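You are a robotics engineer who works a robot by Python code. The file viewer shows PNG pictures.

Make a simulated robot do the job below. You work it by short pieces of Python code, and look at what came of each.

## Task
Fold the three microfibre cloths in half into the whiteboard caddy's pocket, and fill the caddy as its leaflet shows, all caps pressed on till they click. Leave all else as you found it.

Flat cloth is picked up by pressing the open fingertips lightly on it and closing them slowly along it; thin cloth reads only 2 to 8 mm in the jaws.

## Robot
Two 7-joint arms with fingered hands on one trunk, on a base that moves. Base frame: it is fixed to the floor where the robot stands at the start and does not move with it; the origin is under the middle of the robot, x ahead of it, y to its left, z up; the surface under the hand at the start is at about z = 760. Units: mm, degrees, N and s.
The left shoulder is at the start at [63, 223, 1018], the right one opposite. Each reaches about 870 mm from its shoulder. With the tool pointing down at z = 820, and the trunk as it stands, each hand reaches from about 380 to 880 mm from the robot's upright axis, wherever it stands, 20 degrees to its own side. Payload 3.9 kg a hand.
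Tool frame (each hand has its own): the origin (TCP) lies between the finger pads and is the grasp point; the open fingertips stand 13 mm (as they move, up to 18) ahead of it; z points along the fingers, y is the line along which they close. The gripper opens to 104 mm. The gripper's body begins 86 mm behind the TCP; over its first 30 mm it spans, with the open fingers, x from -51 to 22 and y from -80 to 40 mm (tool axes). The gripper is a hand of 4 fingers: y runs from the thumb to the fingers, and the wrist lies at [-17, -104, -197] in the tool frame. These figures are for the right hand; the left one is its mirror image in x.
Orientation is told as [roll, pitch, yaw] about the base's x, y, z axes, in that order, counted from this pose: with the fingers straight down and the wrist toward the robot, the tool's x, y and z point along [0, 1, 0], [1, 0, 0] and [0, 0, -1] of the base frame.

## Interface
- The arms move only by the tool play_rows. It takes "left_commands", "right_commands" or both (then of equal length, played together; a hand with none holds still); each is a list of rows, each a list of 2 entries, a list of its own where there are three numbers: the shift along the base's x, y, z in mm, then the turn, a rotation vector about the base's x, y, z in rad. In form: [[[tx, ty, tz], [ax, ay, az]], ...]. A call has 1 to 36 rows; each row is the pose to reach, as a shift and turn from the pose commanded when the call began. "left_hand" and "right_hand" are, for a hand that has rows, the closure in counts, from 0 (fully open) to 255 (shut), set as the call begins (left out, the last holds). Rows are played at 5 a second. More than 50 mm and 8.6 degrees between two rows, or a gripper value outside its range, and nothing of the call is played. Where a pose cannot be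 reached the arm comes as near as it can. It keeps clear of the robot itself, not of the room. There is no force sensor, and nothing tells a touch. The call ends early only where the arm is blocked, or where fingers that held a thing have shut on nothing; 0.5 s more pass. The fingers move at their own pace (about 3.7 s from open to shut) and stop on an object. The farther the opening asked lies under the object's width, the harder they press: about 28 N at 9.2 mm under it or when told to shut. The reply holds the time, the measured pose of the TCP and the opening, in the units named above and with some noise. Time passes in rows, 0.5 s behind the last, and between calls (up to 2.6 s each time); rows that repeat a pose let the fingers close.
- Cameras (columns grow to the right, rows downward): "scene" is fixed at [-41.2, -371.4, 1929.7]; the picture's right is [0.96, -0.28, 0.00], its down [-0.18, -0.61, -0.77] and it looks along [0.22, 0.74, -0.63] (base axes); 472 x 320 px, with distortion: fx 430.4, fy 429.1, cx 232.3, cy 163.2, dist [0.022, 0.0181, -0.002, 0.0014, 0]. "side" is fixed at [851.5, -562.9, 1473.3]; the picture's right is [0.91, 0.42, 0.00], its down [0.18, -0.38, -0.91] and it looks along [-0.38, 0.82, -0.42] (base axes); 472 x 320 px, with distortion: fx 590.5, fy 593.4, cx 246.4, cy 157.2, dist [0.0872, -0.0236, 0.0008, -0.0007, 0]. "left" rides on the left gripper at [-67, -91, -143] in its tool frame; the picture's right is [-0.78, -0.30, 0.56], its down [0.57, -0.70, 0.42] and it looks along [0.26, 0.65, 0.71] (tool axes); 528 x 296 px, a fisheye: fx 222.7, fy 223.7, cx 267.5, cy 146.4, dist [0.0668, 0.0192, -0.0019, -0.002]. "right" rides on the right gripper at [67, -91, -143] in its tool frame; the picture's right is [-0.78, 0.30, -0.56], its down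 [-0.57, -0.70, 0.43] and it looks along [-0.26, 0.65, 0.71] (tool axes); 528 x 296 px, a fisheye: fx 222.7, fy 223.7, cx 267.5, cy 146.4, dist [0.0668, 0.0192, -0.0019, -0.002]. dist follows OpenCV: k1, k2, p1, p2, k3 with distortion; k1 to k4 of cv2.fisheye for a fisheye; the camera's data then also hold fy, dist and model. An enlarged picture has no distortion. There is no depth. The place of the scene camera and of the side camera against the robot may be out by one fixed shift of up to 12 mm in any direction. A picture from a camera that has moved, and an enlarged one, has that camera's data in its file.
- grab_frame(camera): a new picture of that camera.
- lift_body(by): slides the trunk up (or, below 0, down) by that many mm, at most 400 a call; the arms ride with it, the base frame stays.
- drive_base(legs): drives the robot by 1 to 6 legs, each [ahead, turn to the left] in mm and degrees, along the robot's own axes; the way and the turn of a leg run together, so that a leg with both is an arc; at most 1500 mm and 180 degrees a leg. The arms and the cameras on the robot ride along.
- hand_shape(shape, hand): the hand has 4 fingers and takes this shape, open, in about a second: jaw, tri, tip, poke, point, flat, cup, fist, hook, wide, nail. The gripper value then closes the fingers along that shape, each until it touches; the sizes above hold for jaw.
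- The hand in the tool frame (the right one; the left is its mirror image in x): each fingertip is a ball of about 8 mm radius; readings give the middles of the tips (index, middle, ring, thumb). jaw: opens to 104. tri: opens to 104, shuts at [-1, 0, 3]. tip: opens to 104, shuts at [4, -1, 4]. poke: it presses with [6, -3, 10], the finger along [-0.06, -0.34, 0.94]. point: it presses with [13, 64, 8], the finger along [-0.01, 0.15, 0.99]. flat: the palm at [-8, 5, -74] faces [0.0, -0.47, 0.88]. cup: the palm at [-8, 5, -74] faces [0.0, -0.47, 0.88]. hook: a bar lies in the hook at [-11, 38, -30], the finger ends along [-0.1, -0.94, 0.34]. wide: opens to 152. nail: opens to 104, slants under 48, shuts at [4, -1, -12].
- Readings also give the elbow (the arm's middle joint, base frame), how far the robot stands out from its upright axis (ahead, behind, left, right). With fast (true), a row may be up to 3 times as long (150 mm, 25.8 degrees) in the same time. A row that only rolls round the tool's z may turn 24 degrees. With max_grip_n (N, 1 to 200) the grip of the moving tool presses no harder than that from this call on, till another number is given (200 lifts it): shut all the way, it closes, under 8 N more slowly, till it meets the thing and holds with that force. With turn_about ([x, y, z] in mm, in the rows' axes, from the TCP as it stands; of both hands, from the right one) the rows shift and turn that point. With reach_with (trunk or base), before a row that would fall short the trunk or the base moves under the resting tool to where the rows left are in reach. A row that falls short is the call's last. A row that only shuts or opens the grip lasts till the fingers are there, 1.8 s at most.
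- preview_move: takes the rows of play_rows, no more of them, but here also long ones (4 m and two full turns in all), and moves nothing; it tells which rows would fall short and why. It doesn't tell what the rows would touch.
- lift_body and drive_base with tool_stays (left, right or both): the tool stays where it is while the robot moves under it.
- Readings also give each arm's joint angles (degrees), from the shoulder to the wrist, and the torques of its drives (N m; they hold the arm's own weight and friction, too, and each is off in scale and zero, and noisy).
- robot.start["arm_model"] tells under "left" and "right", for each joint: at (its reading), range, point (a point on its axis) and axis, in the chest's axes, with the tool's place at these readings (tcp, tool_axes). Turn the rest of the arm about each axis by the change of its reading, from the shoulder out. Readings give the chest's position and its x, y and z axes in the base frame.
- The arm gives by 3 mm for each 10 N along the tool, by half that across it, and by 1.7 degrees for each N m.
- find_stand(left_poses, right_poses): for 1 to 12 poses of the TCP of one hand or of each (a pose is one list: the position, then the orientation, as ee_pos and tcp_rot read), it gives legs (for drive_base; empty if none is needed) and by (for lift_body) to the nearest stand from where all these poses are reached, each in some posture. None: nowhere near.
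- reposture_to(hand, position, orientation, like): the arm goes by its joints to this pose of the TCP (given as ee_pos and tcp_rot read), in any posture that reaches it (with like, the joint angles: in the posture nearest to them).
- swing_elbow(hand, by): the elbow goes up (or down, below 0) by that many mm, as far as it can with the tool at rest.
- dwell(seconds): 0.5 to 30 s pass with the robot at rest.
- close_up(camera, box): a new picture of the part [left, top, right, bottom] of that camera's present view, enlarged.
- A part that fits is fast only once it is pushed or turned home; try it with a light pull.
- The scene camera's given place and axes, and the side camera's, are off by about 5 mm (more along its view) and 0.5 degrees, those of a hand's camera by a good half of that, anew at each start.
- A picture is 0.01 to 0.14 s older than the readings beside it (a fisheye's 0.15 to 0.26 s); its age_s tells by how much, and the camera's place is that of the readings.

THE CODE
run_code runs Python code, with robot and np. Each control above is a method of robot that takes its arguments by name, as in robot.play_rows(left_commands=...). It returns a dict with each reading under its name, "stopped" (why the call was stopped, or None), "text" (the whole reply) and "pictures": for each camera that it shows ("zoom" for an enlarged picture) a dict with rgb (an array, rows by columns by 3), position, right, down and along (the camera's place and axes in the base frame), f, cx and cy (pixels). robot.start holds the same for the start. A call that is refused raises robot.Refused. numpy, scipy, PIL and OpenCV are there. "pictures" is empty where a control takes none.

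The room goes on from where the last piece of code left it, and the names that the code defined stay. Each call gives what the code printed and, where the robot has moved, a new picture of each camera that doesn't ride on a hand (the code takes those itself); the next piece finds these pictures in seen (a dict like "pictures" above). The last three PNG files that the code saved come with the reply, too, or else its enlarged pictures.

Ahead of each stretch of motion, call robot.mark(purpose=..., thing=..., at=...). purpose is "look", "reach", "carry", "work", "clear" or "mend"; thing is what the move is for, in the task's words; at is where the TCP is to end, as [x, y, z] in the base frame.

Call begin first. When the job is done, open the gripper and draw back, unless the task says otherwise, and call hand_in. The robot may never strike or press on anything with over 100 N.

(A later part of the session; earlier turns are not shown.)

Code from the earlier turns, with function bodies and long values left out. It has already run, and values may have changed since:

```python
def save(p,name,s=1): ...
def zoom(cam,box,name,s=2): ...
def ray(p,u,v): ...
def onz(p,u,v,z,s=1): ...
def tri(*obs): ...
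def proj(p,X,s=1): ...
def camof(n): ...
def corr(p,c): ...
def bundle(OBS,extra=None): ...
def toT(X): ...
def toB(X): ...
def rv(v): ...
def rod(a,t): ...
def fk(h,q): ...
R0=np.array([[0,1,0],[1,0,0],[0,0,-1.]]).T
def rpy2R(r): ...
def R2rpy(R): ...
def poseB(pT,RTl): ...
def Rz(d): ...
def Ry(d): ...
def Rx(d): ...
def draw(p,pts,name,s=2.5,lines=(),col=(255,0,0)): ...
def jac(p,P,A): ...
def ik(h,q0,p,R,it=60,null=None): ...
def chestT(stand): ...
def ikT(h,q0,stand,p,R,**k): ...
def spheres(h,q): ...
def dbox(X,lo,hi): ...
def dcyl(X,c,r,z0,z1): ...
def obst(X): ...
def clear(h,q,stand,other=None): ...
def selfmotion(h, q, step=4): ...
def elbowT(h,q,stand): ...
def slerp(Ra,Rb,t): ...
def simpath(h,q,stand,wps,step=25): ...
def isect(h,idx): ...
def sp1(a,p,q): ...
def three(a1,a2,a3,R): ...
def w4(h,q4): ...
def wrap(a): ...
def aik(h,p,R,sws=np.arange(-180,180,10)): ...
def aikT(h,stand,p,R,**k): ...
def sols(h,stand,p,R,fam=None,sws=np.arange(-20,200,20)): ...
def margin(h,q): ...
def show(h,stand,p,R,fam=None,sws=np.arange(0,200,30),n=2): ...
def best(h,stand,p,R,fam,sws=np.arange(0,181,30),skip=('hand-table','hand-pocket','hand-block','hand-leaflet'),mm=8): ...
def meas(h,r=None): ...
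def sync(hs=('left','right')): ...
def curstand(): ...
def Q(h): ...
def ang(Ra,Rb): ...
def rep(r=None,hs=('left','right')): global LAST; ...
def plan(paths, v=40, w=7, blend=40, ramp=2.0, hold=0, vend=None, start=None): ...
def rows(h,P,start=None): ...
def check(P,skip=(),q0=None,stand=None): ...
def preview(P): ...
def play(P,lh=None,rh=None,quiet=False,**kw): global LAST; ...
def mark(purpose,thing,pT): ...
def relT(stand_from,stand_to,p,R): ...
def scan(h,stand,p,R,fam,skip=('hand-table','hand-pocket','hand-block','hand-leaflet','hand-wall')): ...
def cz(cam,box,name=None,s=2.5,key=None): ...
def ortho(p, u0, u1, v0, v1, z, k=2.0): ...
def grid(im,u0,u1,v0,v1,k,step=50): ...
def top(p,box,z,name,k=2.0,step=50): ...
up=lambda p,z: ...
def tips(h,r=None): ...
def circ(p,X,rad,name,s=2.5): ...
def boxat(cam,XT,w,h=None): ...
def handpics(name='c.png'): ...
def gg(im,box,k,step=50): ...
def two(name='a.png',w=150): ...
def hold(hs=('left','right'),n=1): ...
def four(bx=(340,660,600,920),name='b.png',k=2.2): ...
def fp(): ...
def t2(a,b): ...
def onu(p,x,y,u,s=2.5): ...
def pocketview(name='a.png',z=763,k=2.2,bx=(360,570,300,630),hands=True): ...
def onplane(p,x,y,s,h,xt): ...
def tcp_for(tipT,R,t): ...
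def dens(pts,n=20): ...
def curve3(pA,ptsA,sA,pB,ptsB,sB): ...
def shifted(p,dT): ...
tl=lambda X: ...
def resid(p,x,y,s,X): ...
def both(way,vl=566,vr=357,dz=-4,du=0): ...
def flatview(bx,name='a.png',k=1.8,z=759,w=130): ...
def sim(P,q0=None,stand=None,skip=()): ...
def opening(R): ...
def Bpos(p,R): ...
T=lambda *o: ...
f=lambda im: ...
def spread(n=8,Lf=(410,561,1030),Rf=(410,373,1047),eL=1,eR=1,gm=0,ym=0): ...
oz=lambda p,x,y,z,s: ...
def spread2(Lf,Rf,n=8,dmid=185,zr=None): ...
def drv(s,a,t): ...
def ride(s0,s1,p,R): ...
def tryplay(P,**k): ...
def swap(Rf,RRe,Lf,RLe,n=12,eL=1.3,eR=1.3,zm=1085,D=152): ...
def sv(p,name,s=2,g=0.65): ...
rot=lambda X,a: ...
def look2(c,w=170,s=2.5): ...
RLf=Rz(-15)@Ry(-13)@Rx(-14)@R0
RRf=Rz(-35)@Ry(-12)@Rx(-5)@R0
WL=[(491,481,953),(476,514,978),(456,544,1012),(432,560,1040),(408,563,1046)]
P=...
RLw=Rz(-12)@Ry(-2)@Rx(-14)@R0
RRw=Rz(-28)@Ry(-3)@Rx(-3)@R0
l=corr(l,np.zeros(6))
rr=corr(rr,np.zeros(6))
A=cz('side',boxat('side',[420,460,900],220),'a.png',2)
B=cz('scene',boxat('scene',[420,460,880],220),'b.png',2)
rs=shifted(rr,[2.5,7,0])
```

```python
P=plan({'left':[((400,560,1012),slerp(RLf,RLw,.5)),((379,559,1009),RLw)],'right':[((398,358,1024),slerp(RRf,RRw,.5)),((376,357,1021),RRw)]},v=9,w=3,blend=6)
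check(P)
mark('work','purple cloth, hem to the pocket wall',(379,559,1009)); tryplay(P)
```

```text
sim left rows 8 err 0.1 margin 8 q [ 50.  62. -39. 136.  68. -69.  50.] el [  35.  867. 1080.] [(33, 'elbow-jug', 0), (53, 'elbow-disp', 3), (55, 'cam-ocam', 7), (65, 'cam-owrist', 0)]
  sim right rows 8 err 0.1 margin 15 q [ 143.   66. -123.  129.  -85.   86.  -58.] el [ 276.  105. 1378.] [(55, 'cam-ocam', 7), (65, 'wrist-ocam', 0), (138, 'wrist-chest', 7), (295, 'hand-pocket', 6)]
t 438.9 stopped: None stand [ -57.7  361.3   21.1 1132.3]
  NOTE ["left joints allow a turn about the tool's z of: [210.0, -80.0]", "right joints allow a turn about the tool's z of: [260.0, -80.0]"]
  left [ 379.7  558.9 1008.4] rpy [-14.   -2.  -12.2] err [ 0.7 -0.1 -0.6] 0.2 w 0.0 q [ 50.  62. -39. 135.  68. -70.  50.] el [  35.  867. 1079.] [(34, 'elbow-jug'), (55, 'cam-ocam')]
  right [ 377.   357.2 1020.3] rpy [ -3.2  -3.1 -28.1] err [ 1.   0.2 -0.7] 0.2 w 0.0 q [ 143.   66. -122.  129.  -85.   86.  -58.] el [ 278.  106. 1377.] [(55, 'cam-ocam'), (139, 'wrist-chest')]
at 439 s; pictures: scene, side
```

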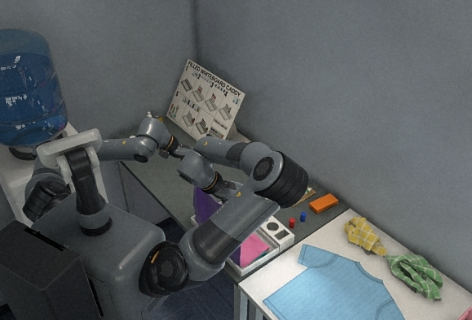

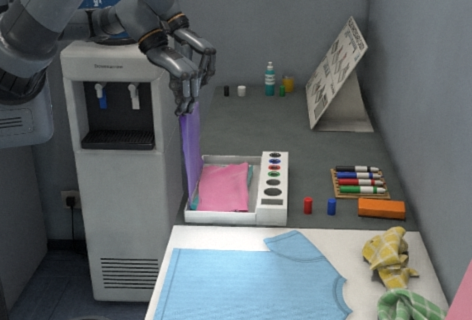

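```python
l,rr=handpics('c.png'); l=corr(l,np.zeros(6)); rr=corr(rr,np.zeros(6))
A=cz('side',boxat('side',[420,460,790],110),'a.png',2)
B=cz('scene',boxat('scene',[410,400,790],110),'b.png',2)
```

```text
at 440 s; pictures: c.png, a.png, b.png
```

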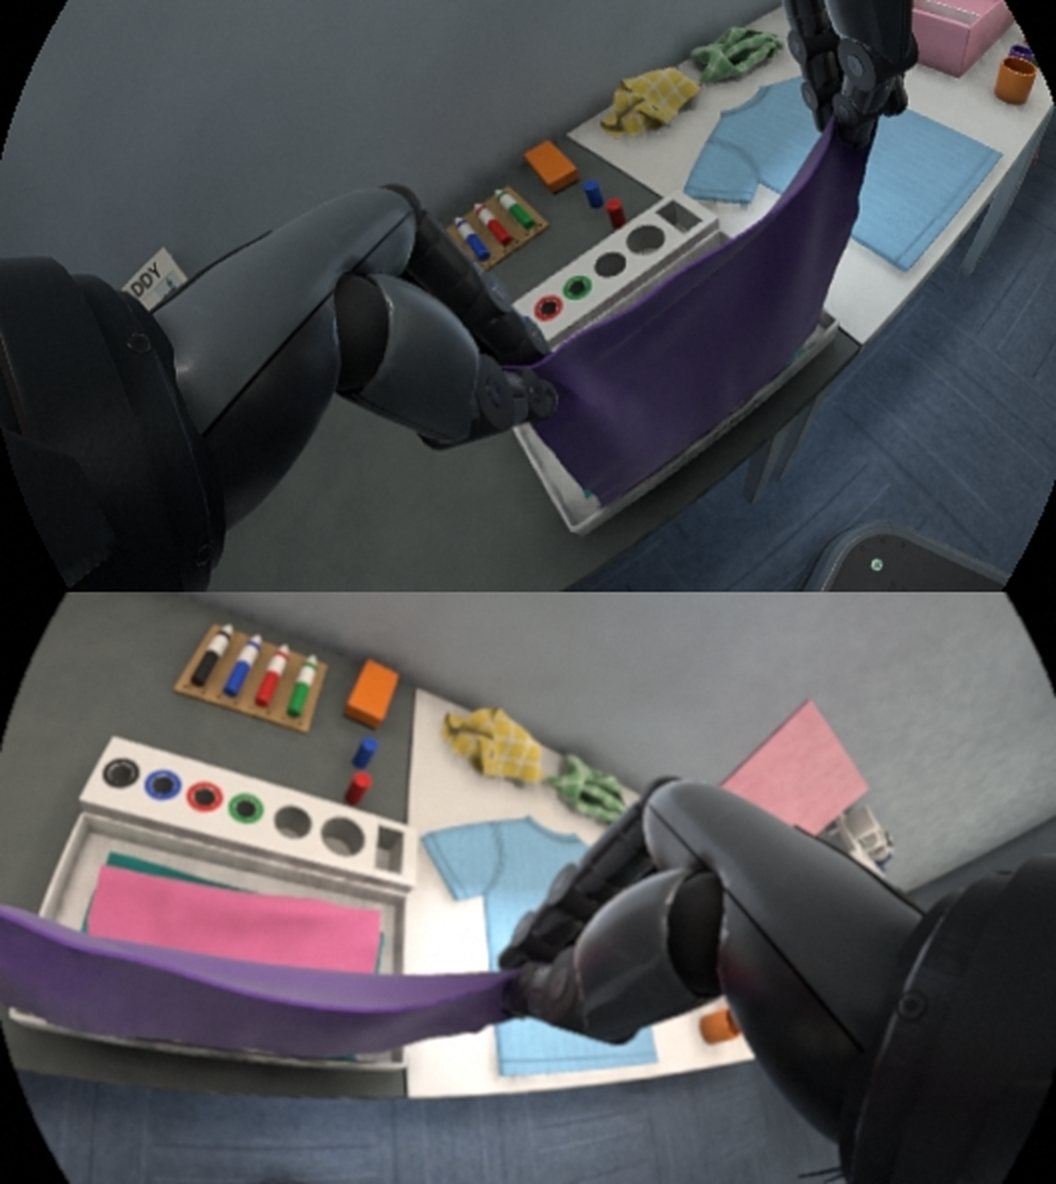

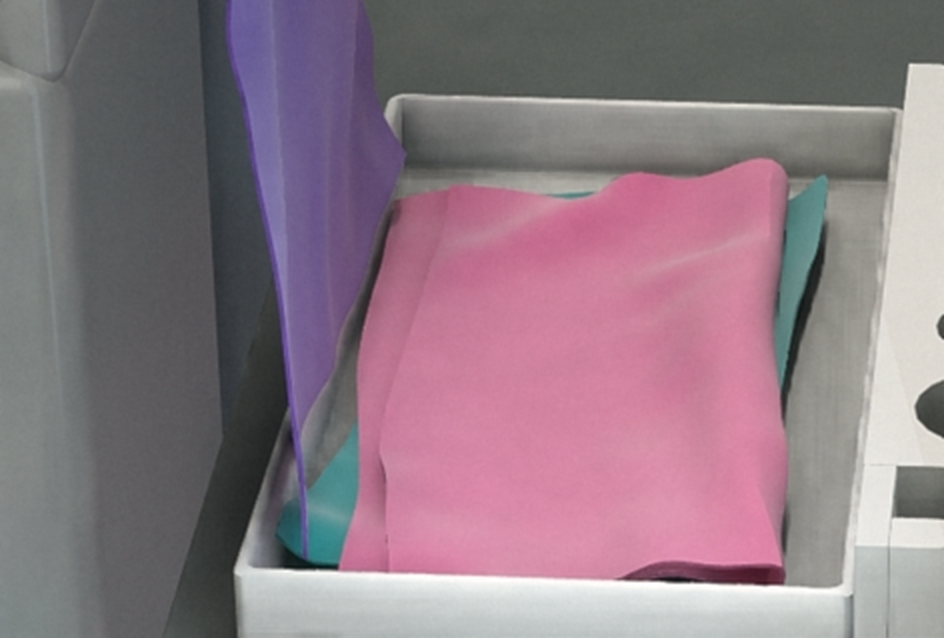

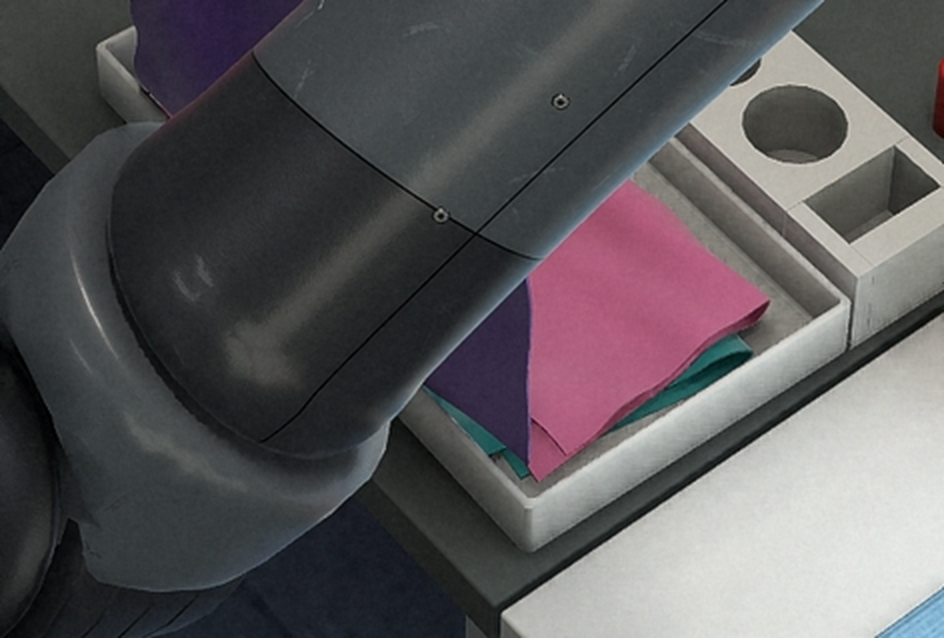

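```python
print('right corner',T((A,306,557,2),(B,527,461,2)))
print('left corner',T((A,406,153,2),(l,600,503,2)))
L=cz('left',boxat('left',[380,480,780],130,130)); sv(L,'a.png',2)
Rr=cz('right',boxat('right',[380,450,780],220,220)); sv(Rr,'b.png',2)
```

```text
right corner (array([387.6, 338.8, 780.8]), [0.4, 0.4])
left corner (array([388.3, 587.4, 782.4]), [2.5, 2.5])
at 440 s; pictures: a.png, b.png
```

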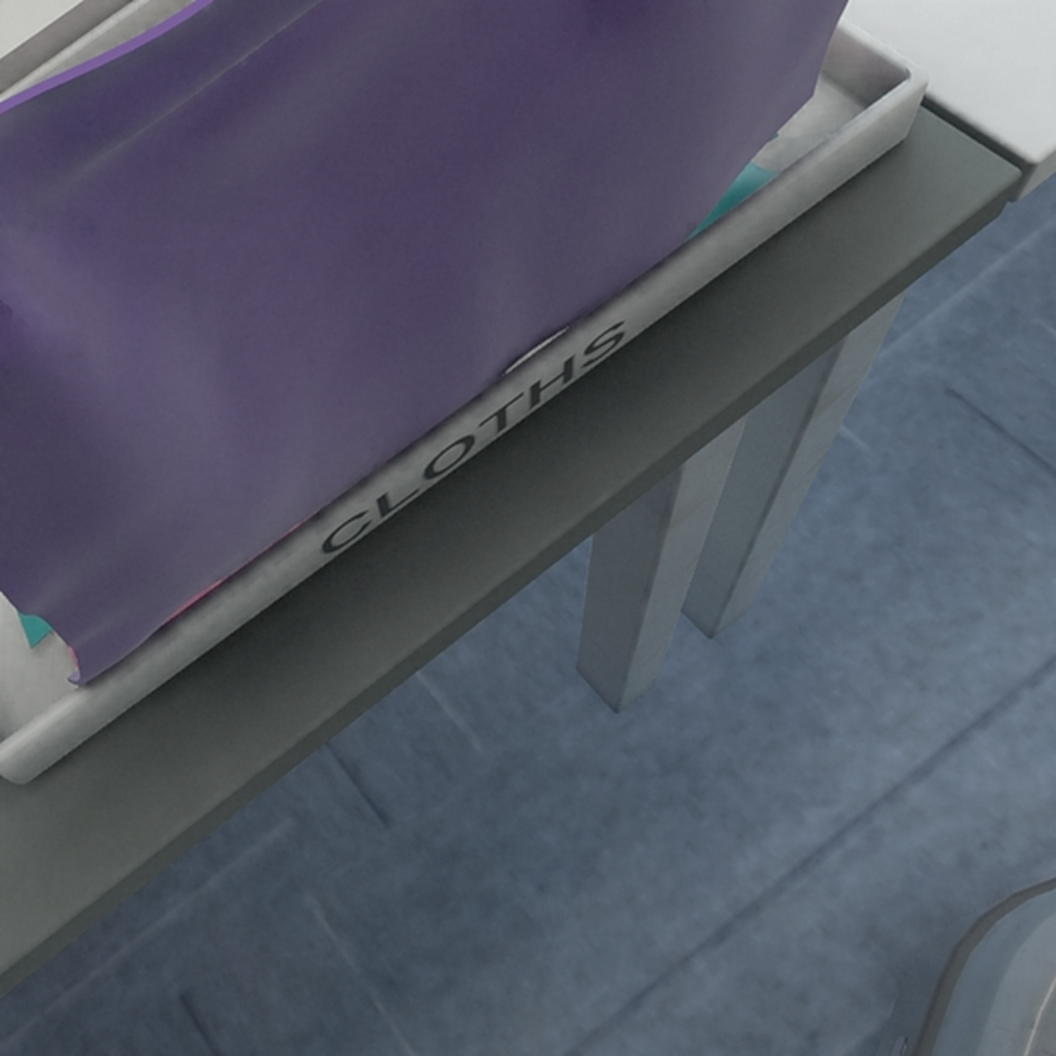

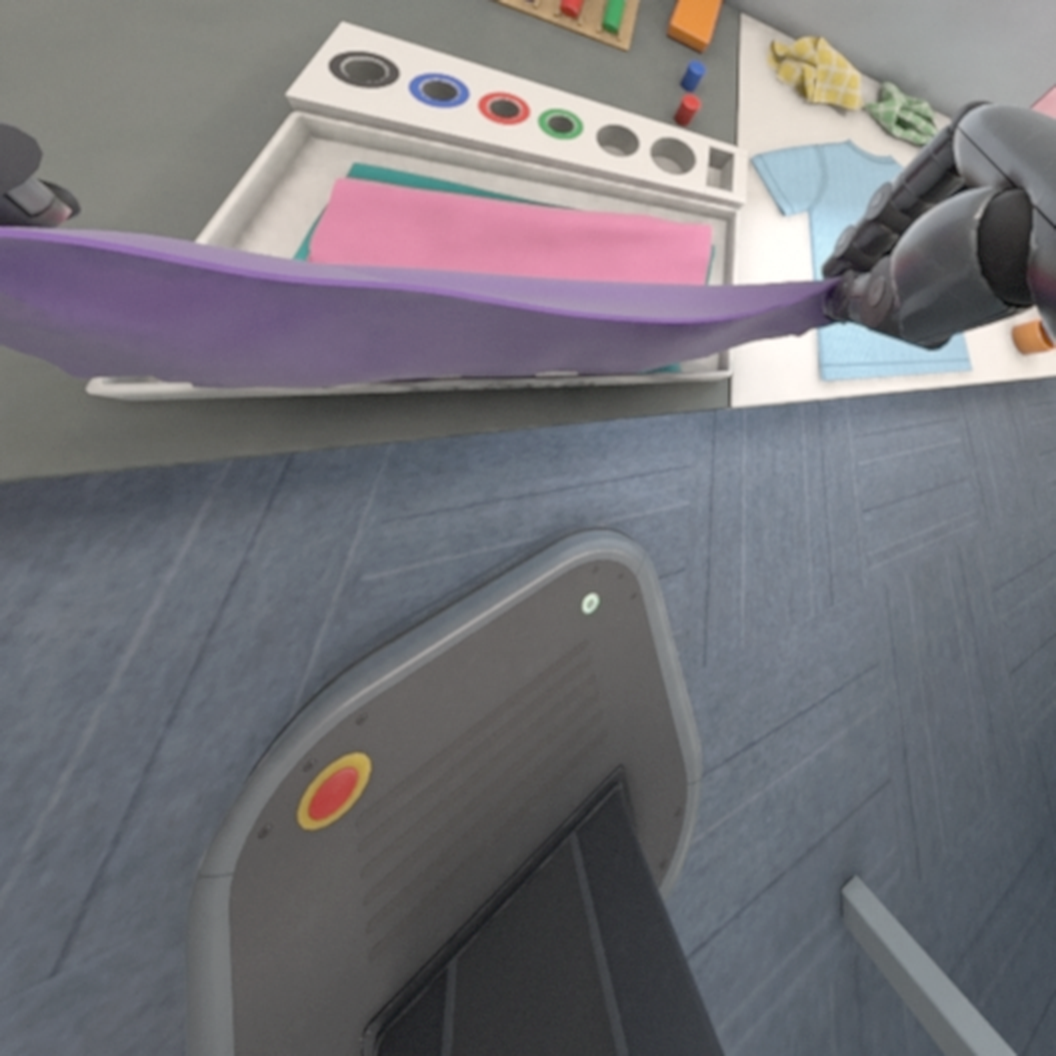

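```python
WL=[(381,559,995),(399,559,986),(413,560,979),(449,560,950),(528,560,878)]
WR=[(378,357,1007),(395,358,998),(409,358,990),(445,358,958),(525,358,886)]
fr=[0,.15,.3,.6,1]
P=plan({'left':[(p,slerp(RLw,RLf,t),vv) for p,t,vv in zip(WL,fr,[6,8,9,11,12])],'right':[(p,slerp(RRw,RRf,t),vv) for p,t,vv in zip(WR,fr,[6,8,9,11,12])]},v=12,w=3,blend=8)
check(P)
mark('work','purple cloth, lay the lower half',WL[-1]); tryplay(P)
```

```text
sim left rows 22 err 0.1 margin 8 q [ 48.  42. -54. 103.  51. -44.  33.] el [  90.  811. 1007.] [(33, 'elbow-jug', 0), (50, 'elbow-disp', 6), (55, 'cam-ocam', 0), (66, 'cam-owrist', 21)]
  sim right rows 22 err 0.1 margin 15 q [ 119.   45. -130.  101. -100.   77.  -51.] el [ 354.  210. 1305.] [(55, 'cam-ocam', 0), (66, 'wrist-ocam', 21), (138, 'wrist-chest', 0), (146, 'hand-block', 21)]
t 444.8 stopped: None stand [ -57.7  361.3   21.1 1131.7]
  NOTE ["left joints allow a turn about the tool's z of: [110.0, -50.0]", "right joints allow a turn about the tool's z of: [260.0, -80.0]"]
  left [528.6 559.3 877.3] rpy [-14.1 -12.8 -15. ] err [ 0.6 -0.7 -0.7] 0.2 w 0.0 q [ 48.  42. -54. 103.  52. -44.  33.] el [  91.  811. 1008.] [(66, 'cam-owrist'), (77, 'elbow-disp')]
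  right [525.6 358.5 885.7] rpy [ -5. -12. -35.] err [ 0.6  0.5 -0.3] 0.0 w 0.0 q [ 118.   46. -128.  101. -102.   79.  -52.] el [ 358.  203. 1298.] [(66, 'wrist-ocam'), (146, 'hand-block')]
at 445 s; pictures: scene, side
```

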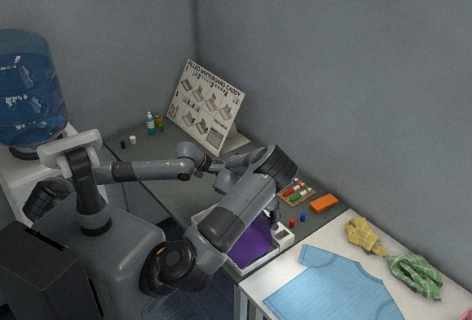

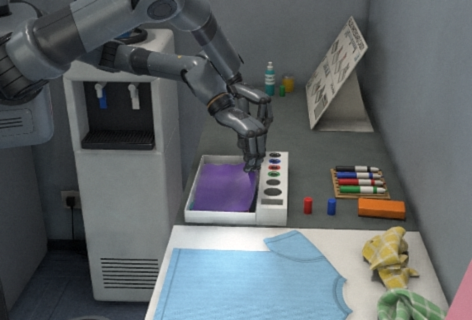

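```python
l,rr=handpics('c.png'); l=corr(l,np.zeros(6)); rr=corr(rr,np.zeros(6))
A=cz('side',boxat('side',[460,460,810],130),'a.png',2)
pocketview('b.png',z=770)
```

```text
at 445 s; pictures: c.png, a.png, b.png
```

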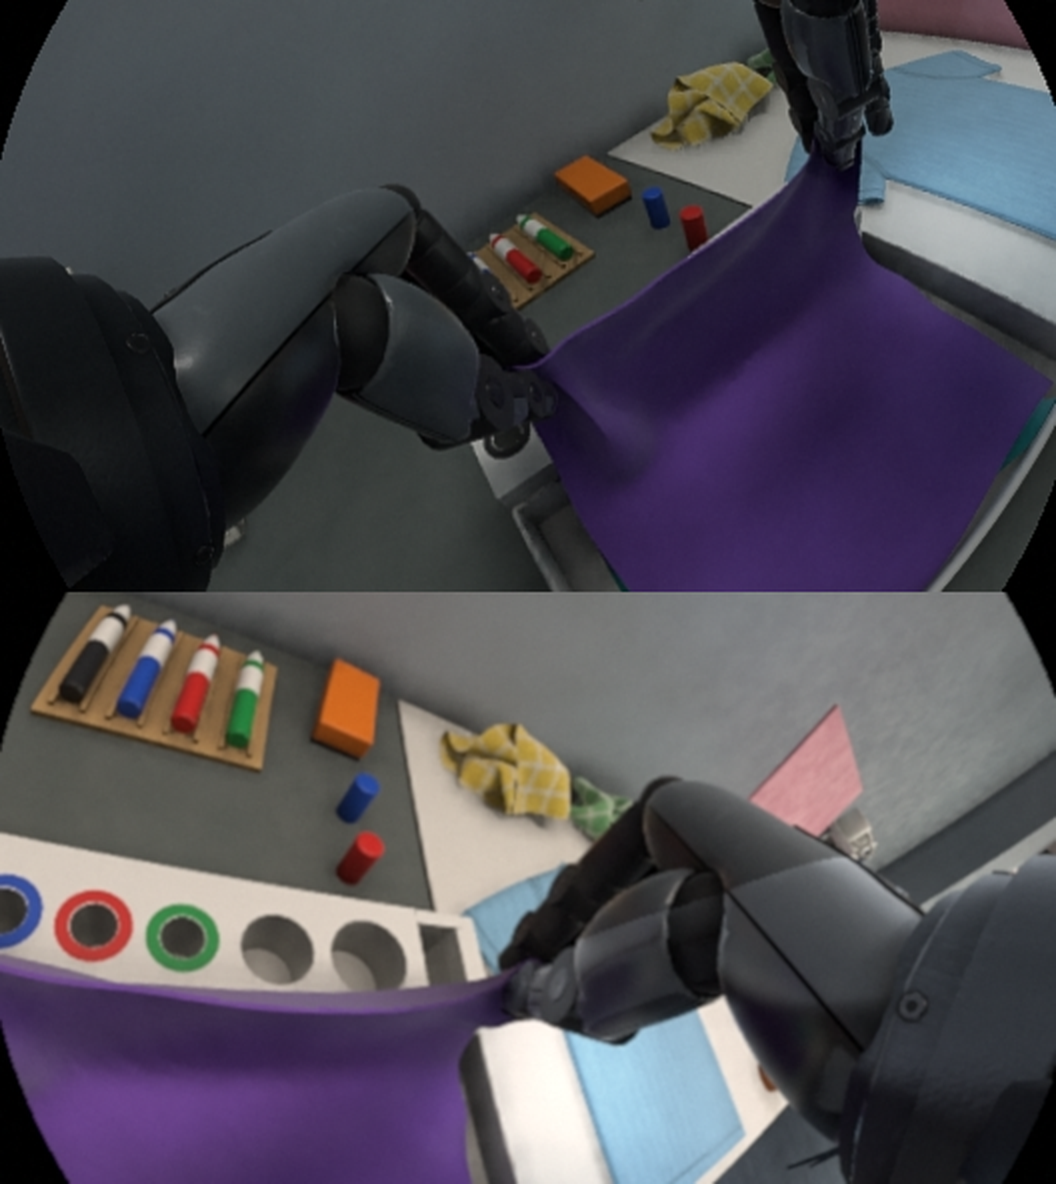

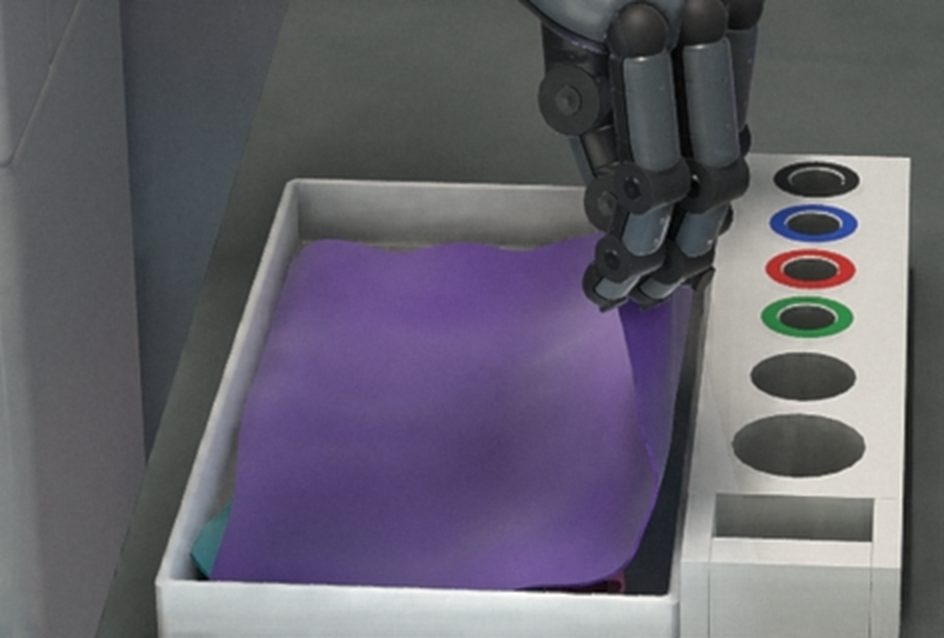

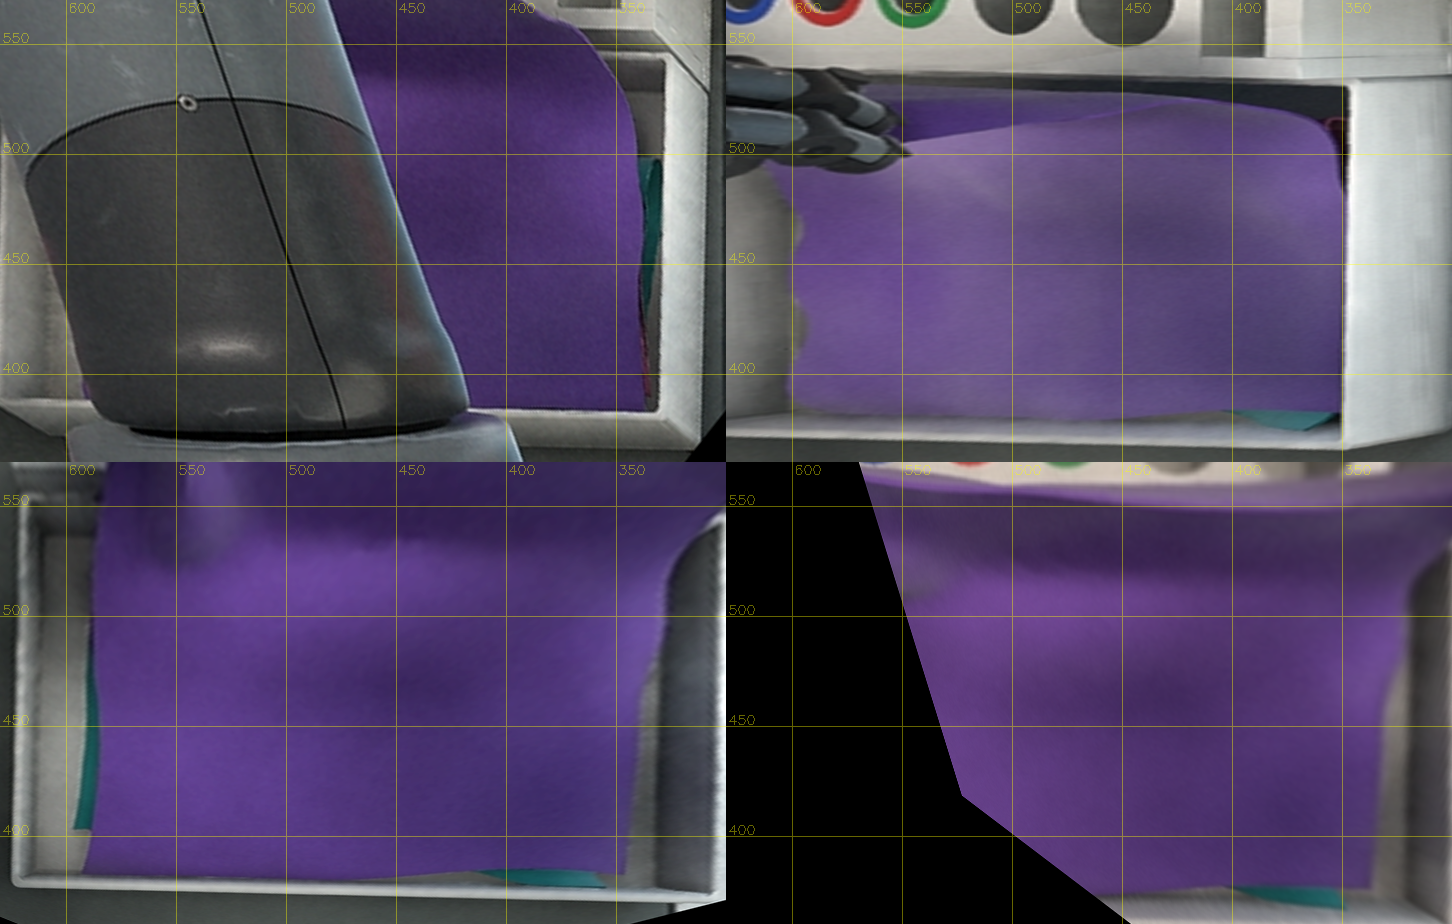

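```python
RLa=Rz(-16)@Ry(-21)@Rx(-8)@R0; RRa=Rz(-35)@Ry(-19)@Rx(-5)@R0
P=plan({'left':[((439,562,807),RLa)],'right':[((437,359,809),RRa)]},v=11,w=3)
check(P)
mark('work','purple cloth, fold in half',(439,562,807)); tryplay(P)
```

```text
sim left rows 12 err 0.1 margin 27 q [ 24.  47. -53. 117.  20. -35.  40.] el [-18. 814. 946.] [(48, 'cam-owrist', 10), (68, 'elbow-disp', 4), (71, 'hand-pocket', 11), (81, 'elbow-jug', 4)]
  sim right rows 12 err 0.1 margin 19 q [ 110.   30. -128.  107. -106.   87.  -27.] el [ 367.  276. 1248.] [(48, 'wrist-ocam', 10), (78, 'hand-pocket', 11), (107, 'hand-table', 11), (127, 'hand-block', 6)]
t 448.1 stopped: None stand [ -57.6  361.4   21.1 1131.7]
  NOTE ["left joints allow a turn about the tool's z of: [30.0, -20.0]", "right joints allow a turn about the tool's z of: [230.0, -100.0]"]
  left [439.7 562.3 807. ] rpy [ -8.  -20.7 -16.2] err [0.7 0.3 0. ] 0.4 w 0.0 q [ 24.  46. -53. 117.  21. -35.  39.] el [-16. 814. 945.] [(47, 'cam-owrist'), (71, 'hand-pocket')]
  right [437.8 359.7 808.3] rpy [ -5.  -19.1 -35.2] err [ 0.8  0.7 -0.7] 0.2 w 0.0 q [ 110.   30. -127.  107. -106.   88.  -28.] el [ 368.  275. 1246.] [(47, 'wrist-ocam'), (77, 'hand-pocket')]
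at 448 s; pictures: scene, side
```

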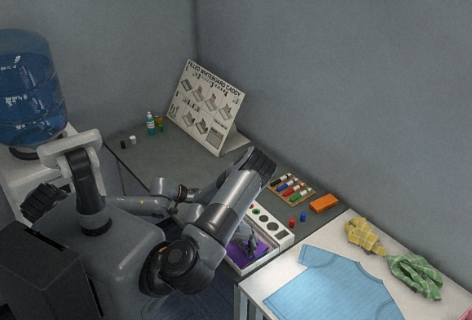

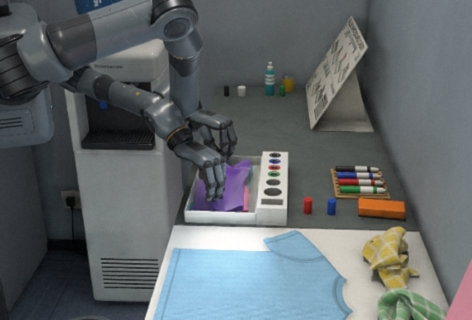

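```python
l,rr=handpics('c.png'); l=corr(l,np.zeros(6)); rr=corr(rr,np.zeros(6))
A=cz('side',boxat('side',[460,460,800],130),'a.png',2)
pocketview('b.png',z=778)
```

```text
at 448 s; pictures: c.png, a.png, b.png
```

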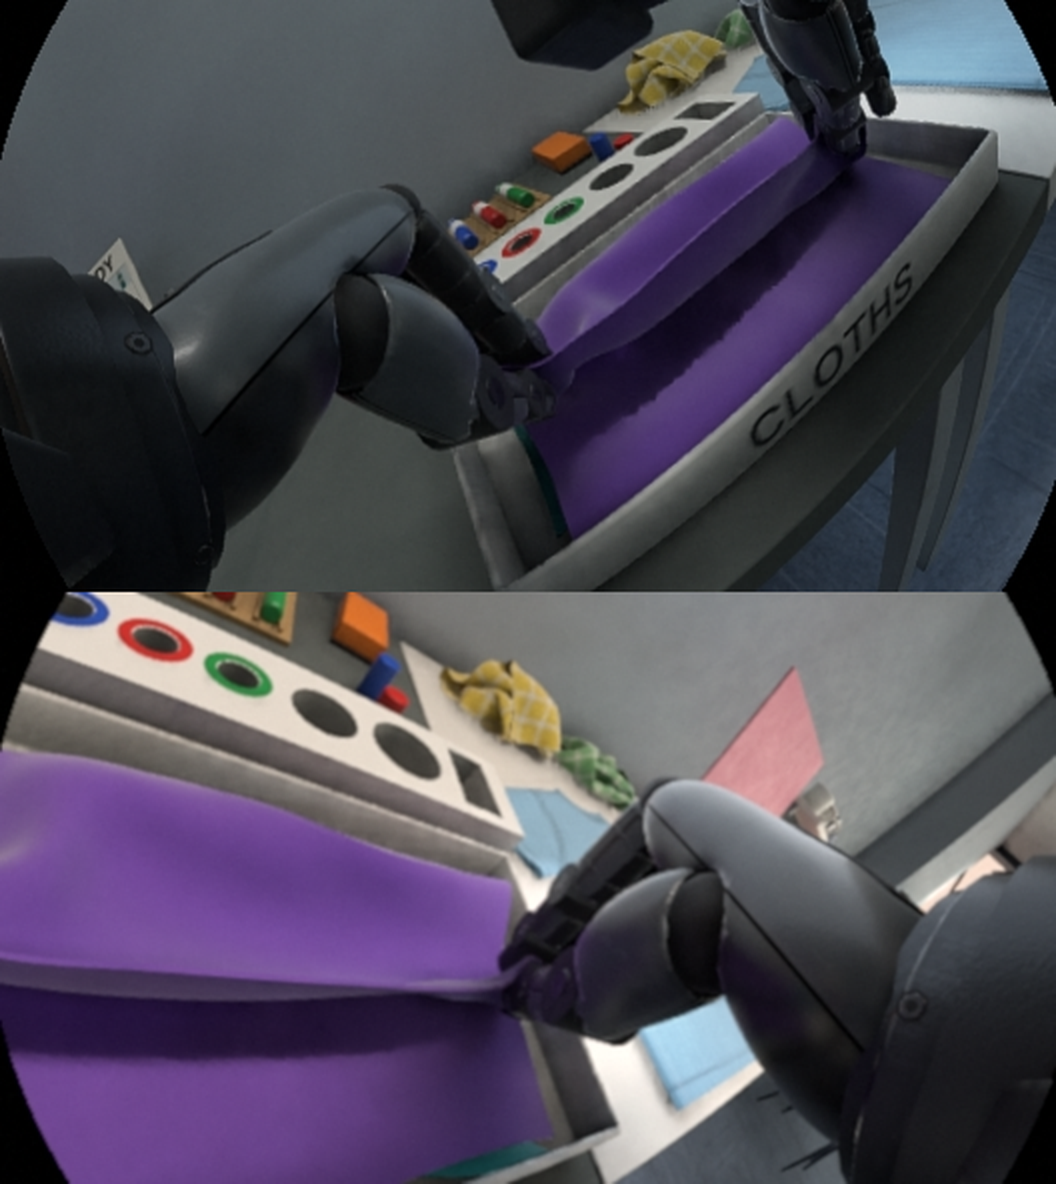

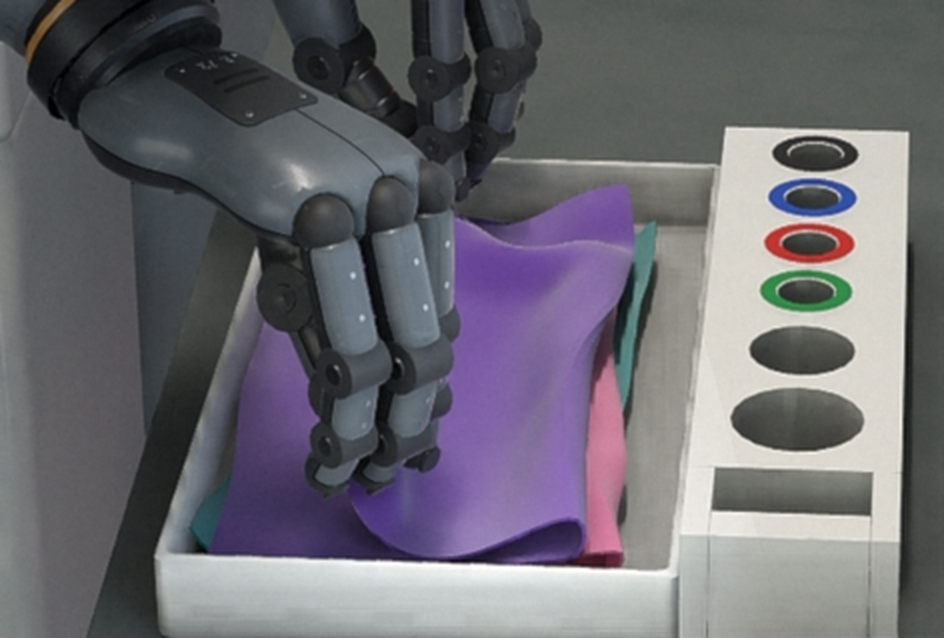

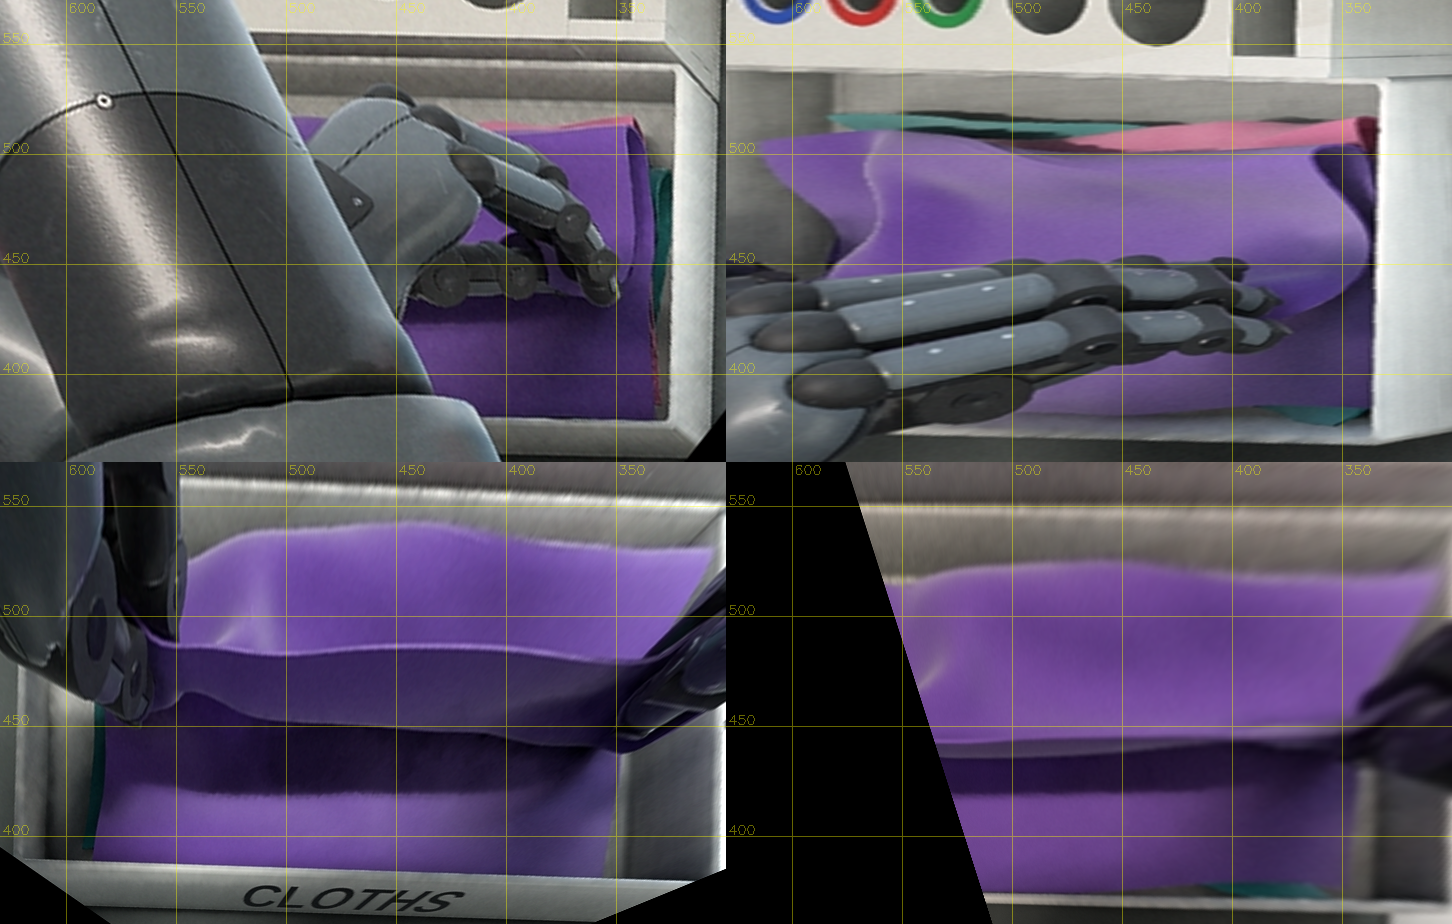

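```python
RLb=Rz(-16)@Ry(-28)@Rx(-8)@R0; RRb=Rz(-35)@Ry(-26)@Rx(-5)@R0
P=plan({'left':[((424,562,799),RLb)],'right':[((423,359,798),RRb)]},v=7,w=3)
q=check(P)
st={h:P[h][-1] for h in P}
P2=plan({'left':[((421,562,806),RLb,3),((412,563,830),RLb,9),((410,566,880),RLa)],'right':[((420,359,805),RRb,3),((411,358,829),RRb,9),((409,355,880),RRa)]},v=18,w=4,blend=6,start=st)
check(P2,q0=q)
mark('work','purple cloth, lay the upper edge',(424,562,799)); tryplay(P)
mark('clear','purple cloth',(410,566,880)); tryplay(P2,lh=186,rh=186)
```

```text
sim left rows 4 err 0.0 margin 27 q [ 14.  45. -50. 117.  10. -26.  39.] el [-57. 798. 923.] [(38, 'cam-owrist', 3), (58, 'hand-pocket', 3), (76, 'elbow-disp', 0), (87, 'hand-table', 3)]
  sim right rows 4 err 0.0 margin 19 q [ 107.   23. -128.  105. -106.   94.  -21.] el [ 362.  309. 1223.] [(38, 'wrist-ocam', 3), (62, 'hand-pocket', 3), (91, 'hand-table', 3), (134, 'hand-block', 0)]
  sim left rows 10 err 0.0 margin 14 q [ 25.  55. -48. 130.  26. -42.  42.] el [-31. 841. 979.] [(38, 'cam-owrist', 0), (46, 'elbow-disp', 9), (61, 'hand-pocket', 0), (71, 'elbow-jug', 9)]
  sim right rows 10 err 0.1 margin 19 q [ 119.   38. -124.  117. -100.   92.  -29.] el [ 351.  248. 1300.] [(38, 'wrist-ocam', 0), (65, 'hand-pocket', 0), (94, 'hand-table', 0), (146, 'hand-block', 0)]
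t 449.2 stopped: None stand [ -57.7  361.3   21.1 1131.7]
  NOTE ["left joints allow a turn about the tool's z of: [210.0, -20.0]", "right joints allow a turn about the tool's z of: [230.0, -110.0]"]
  left [424.4 562.2 798.2] rpy [ -8.2 -27.8 -16.2] err [ 0.4  0.2 -0.8] 0.4 w 0.0 q [ 14.  45. -50. 117.  11. -26.  38.] el [-56. 798. 924.] [(38, 'cam-owrist'), (58, 'hand-pocket')]
  right [423.1 359.9 797.7] rpy [ -5.  -25.8 -35.1] err [ 0.1  0.9 -0.3] 0.2 w 0.0 q [ 107.   23. -128.  105. -106.   94.  -22.] el [ 362.  309. 1223.] [(38, 'wrist-ocam'), (62, 'hand-pocket')]
t 451.5 stopped: None stand [ -57.8  361.    21.1 1131. ]
  NOTE ["left joints allow a turn about the tool's z of: [30.0, -30.0]", "right joints allow a turn about the tool's z of: [240.0, -90.0]"]
  left [410.6 565.1 879.5] rpy [ -8.2 -20.9 -15.9] err [ 0.6 -0.9 -0.5] 0.2 w 30.0 q [ 25.  55. -49. 130.  26. -42.  43.] el [-30. 842. 980.] [(46, 'elbow-disp'), (52, 'cam-owrist')]
  right [409.2 355.2 879.4] rpy [ -4.9 -19.2 -34.9] err [ 0.2  0.2 -0.6] 0.3 w 28.9 q [ 119.   38. -124.  118. -101.   92.  -29.] el [ 351.  249. 1299.] [(52, 'wrist-ocam'), (148, 'hand-pocket')]
at 452 s; pictures: scene, side
```

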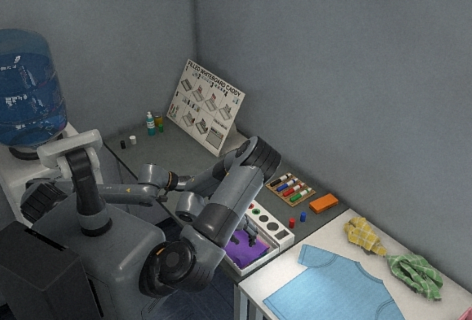

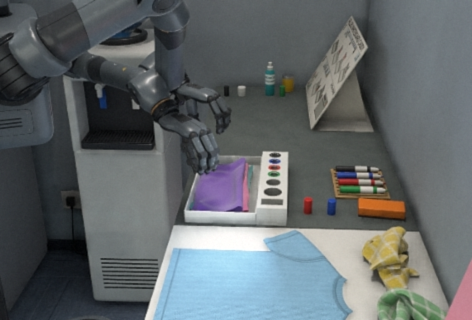

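```python
l,rr=handpics('c.png'); l=corr(l,np.zeros(6)); rr=corr(rr,np.zeros(6))
A=cz('side',boxat('side',[460,460,790],125),'a.png',2)
pocketview('b.png',z=778)
```

```text
at 452 s; pictures: c.png, a.png, b.png
```

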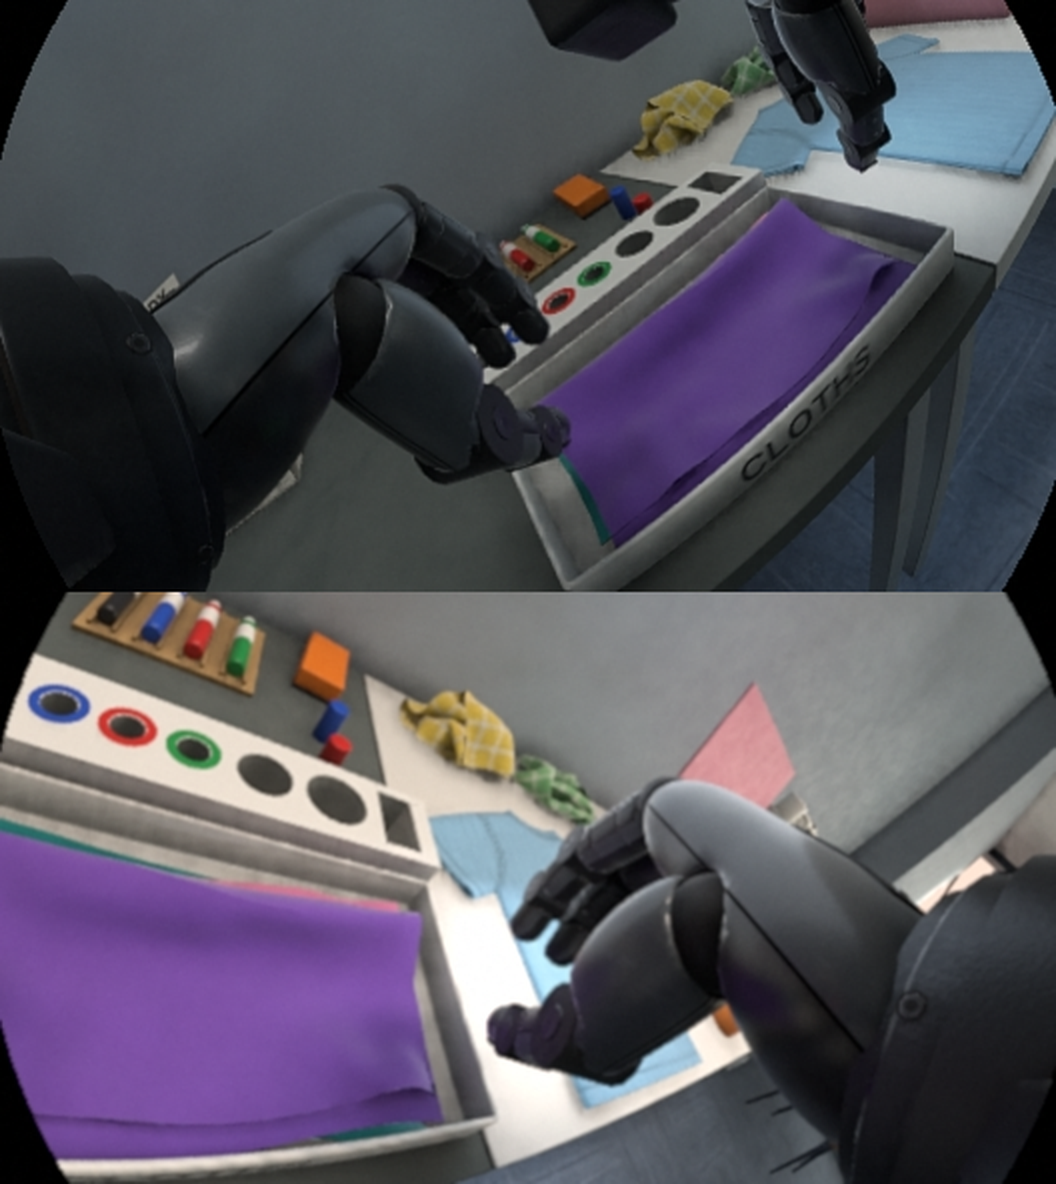

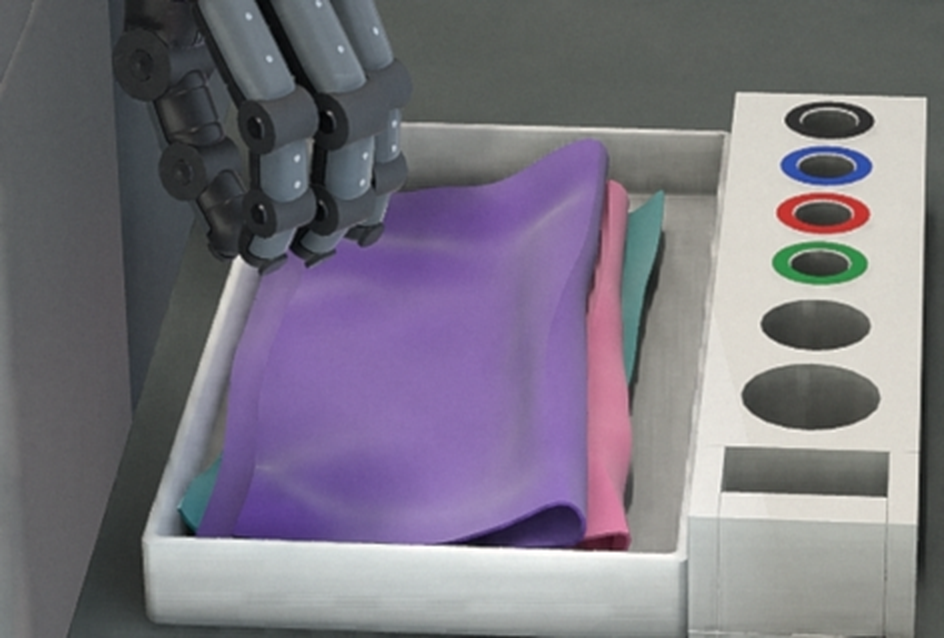

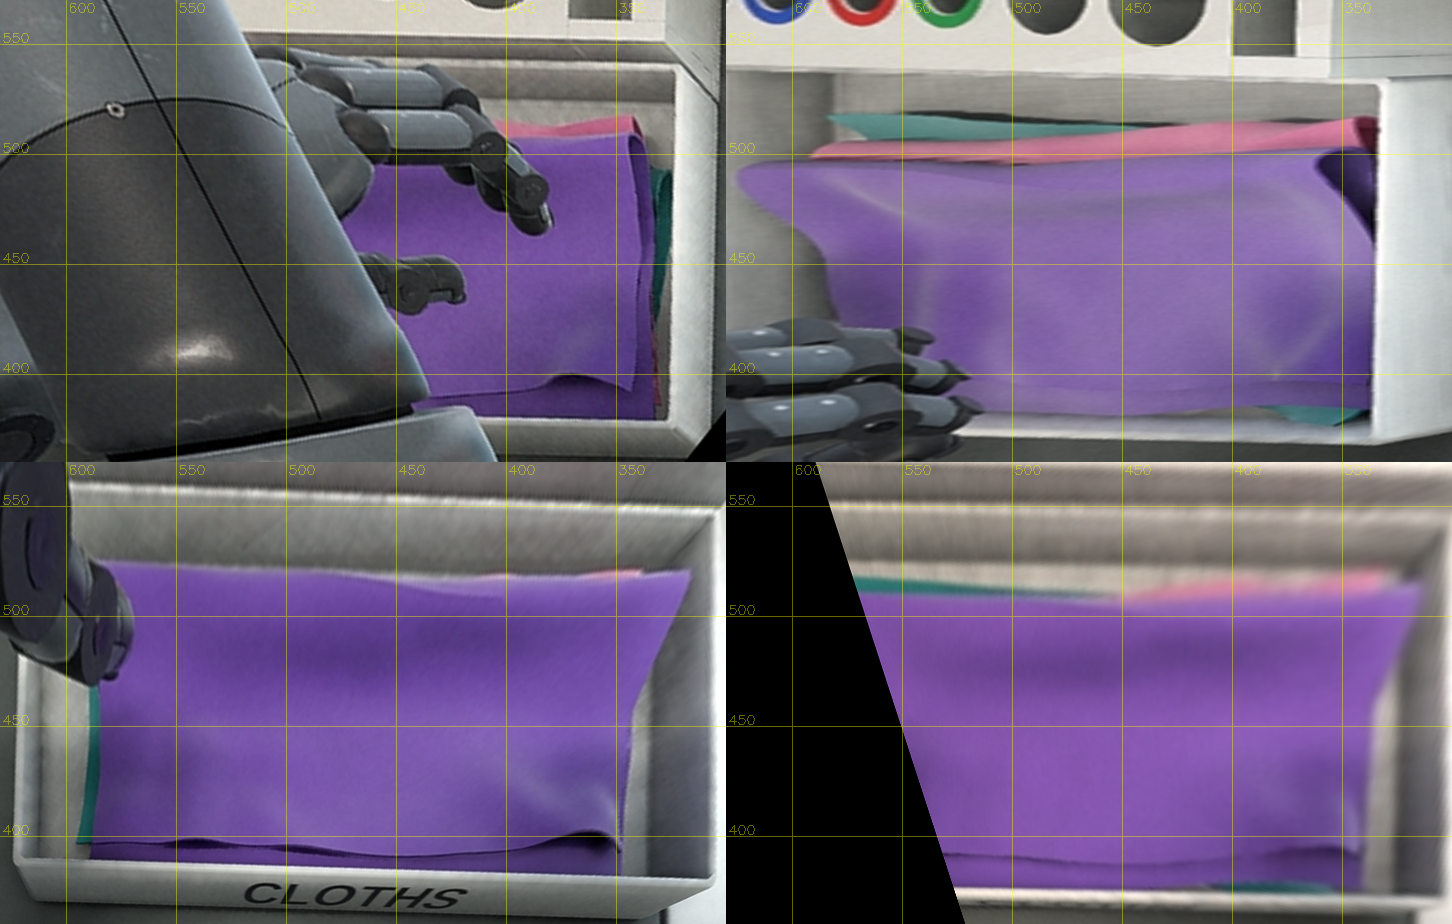

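```python
rs=shifted(rr,[2.5,7,0])
print('fold right top',T((A,570,501,2),(l,785,199,2)),T((A,570,501,2),(rs,419,913-592,2)))
print('fold left top on v=583',[ (lambda o,d:(toT(o)+ (toT(o+d)-toT(o))*(583-toT(o)[1])/(toT(o+d)-toT(o))[1]).round(1))(*ray(A,x/2,y/2)) for x,y in[(590,140),(480,185),(615,181)]])
Sd=cz('side',boxat('side',[575,470,802],110),'a.png',2)
Sc=cz('scene',boxat('scene',[575,440,802],110),'b.png',2)
```

```text
fold right top (array([499.1, 335. , 794. ]), [0.6, 0.6]) (array([501. , 337. , 794.4]), [1.9, 1.9])
fold left top on v=583 [array([492.3, 583. , 797.6]), array([453.1, 583. , 779.1]), array([501.1, 583. , 781.7])]
at 452 s; pictures: a.png, b.png
```

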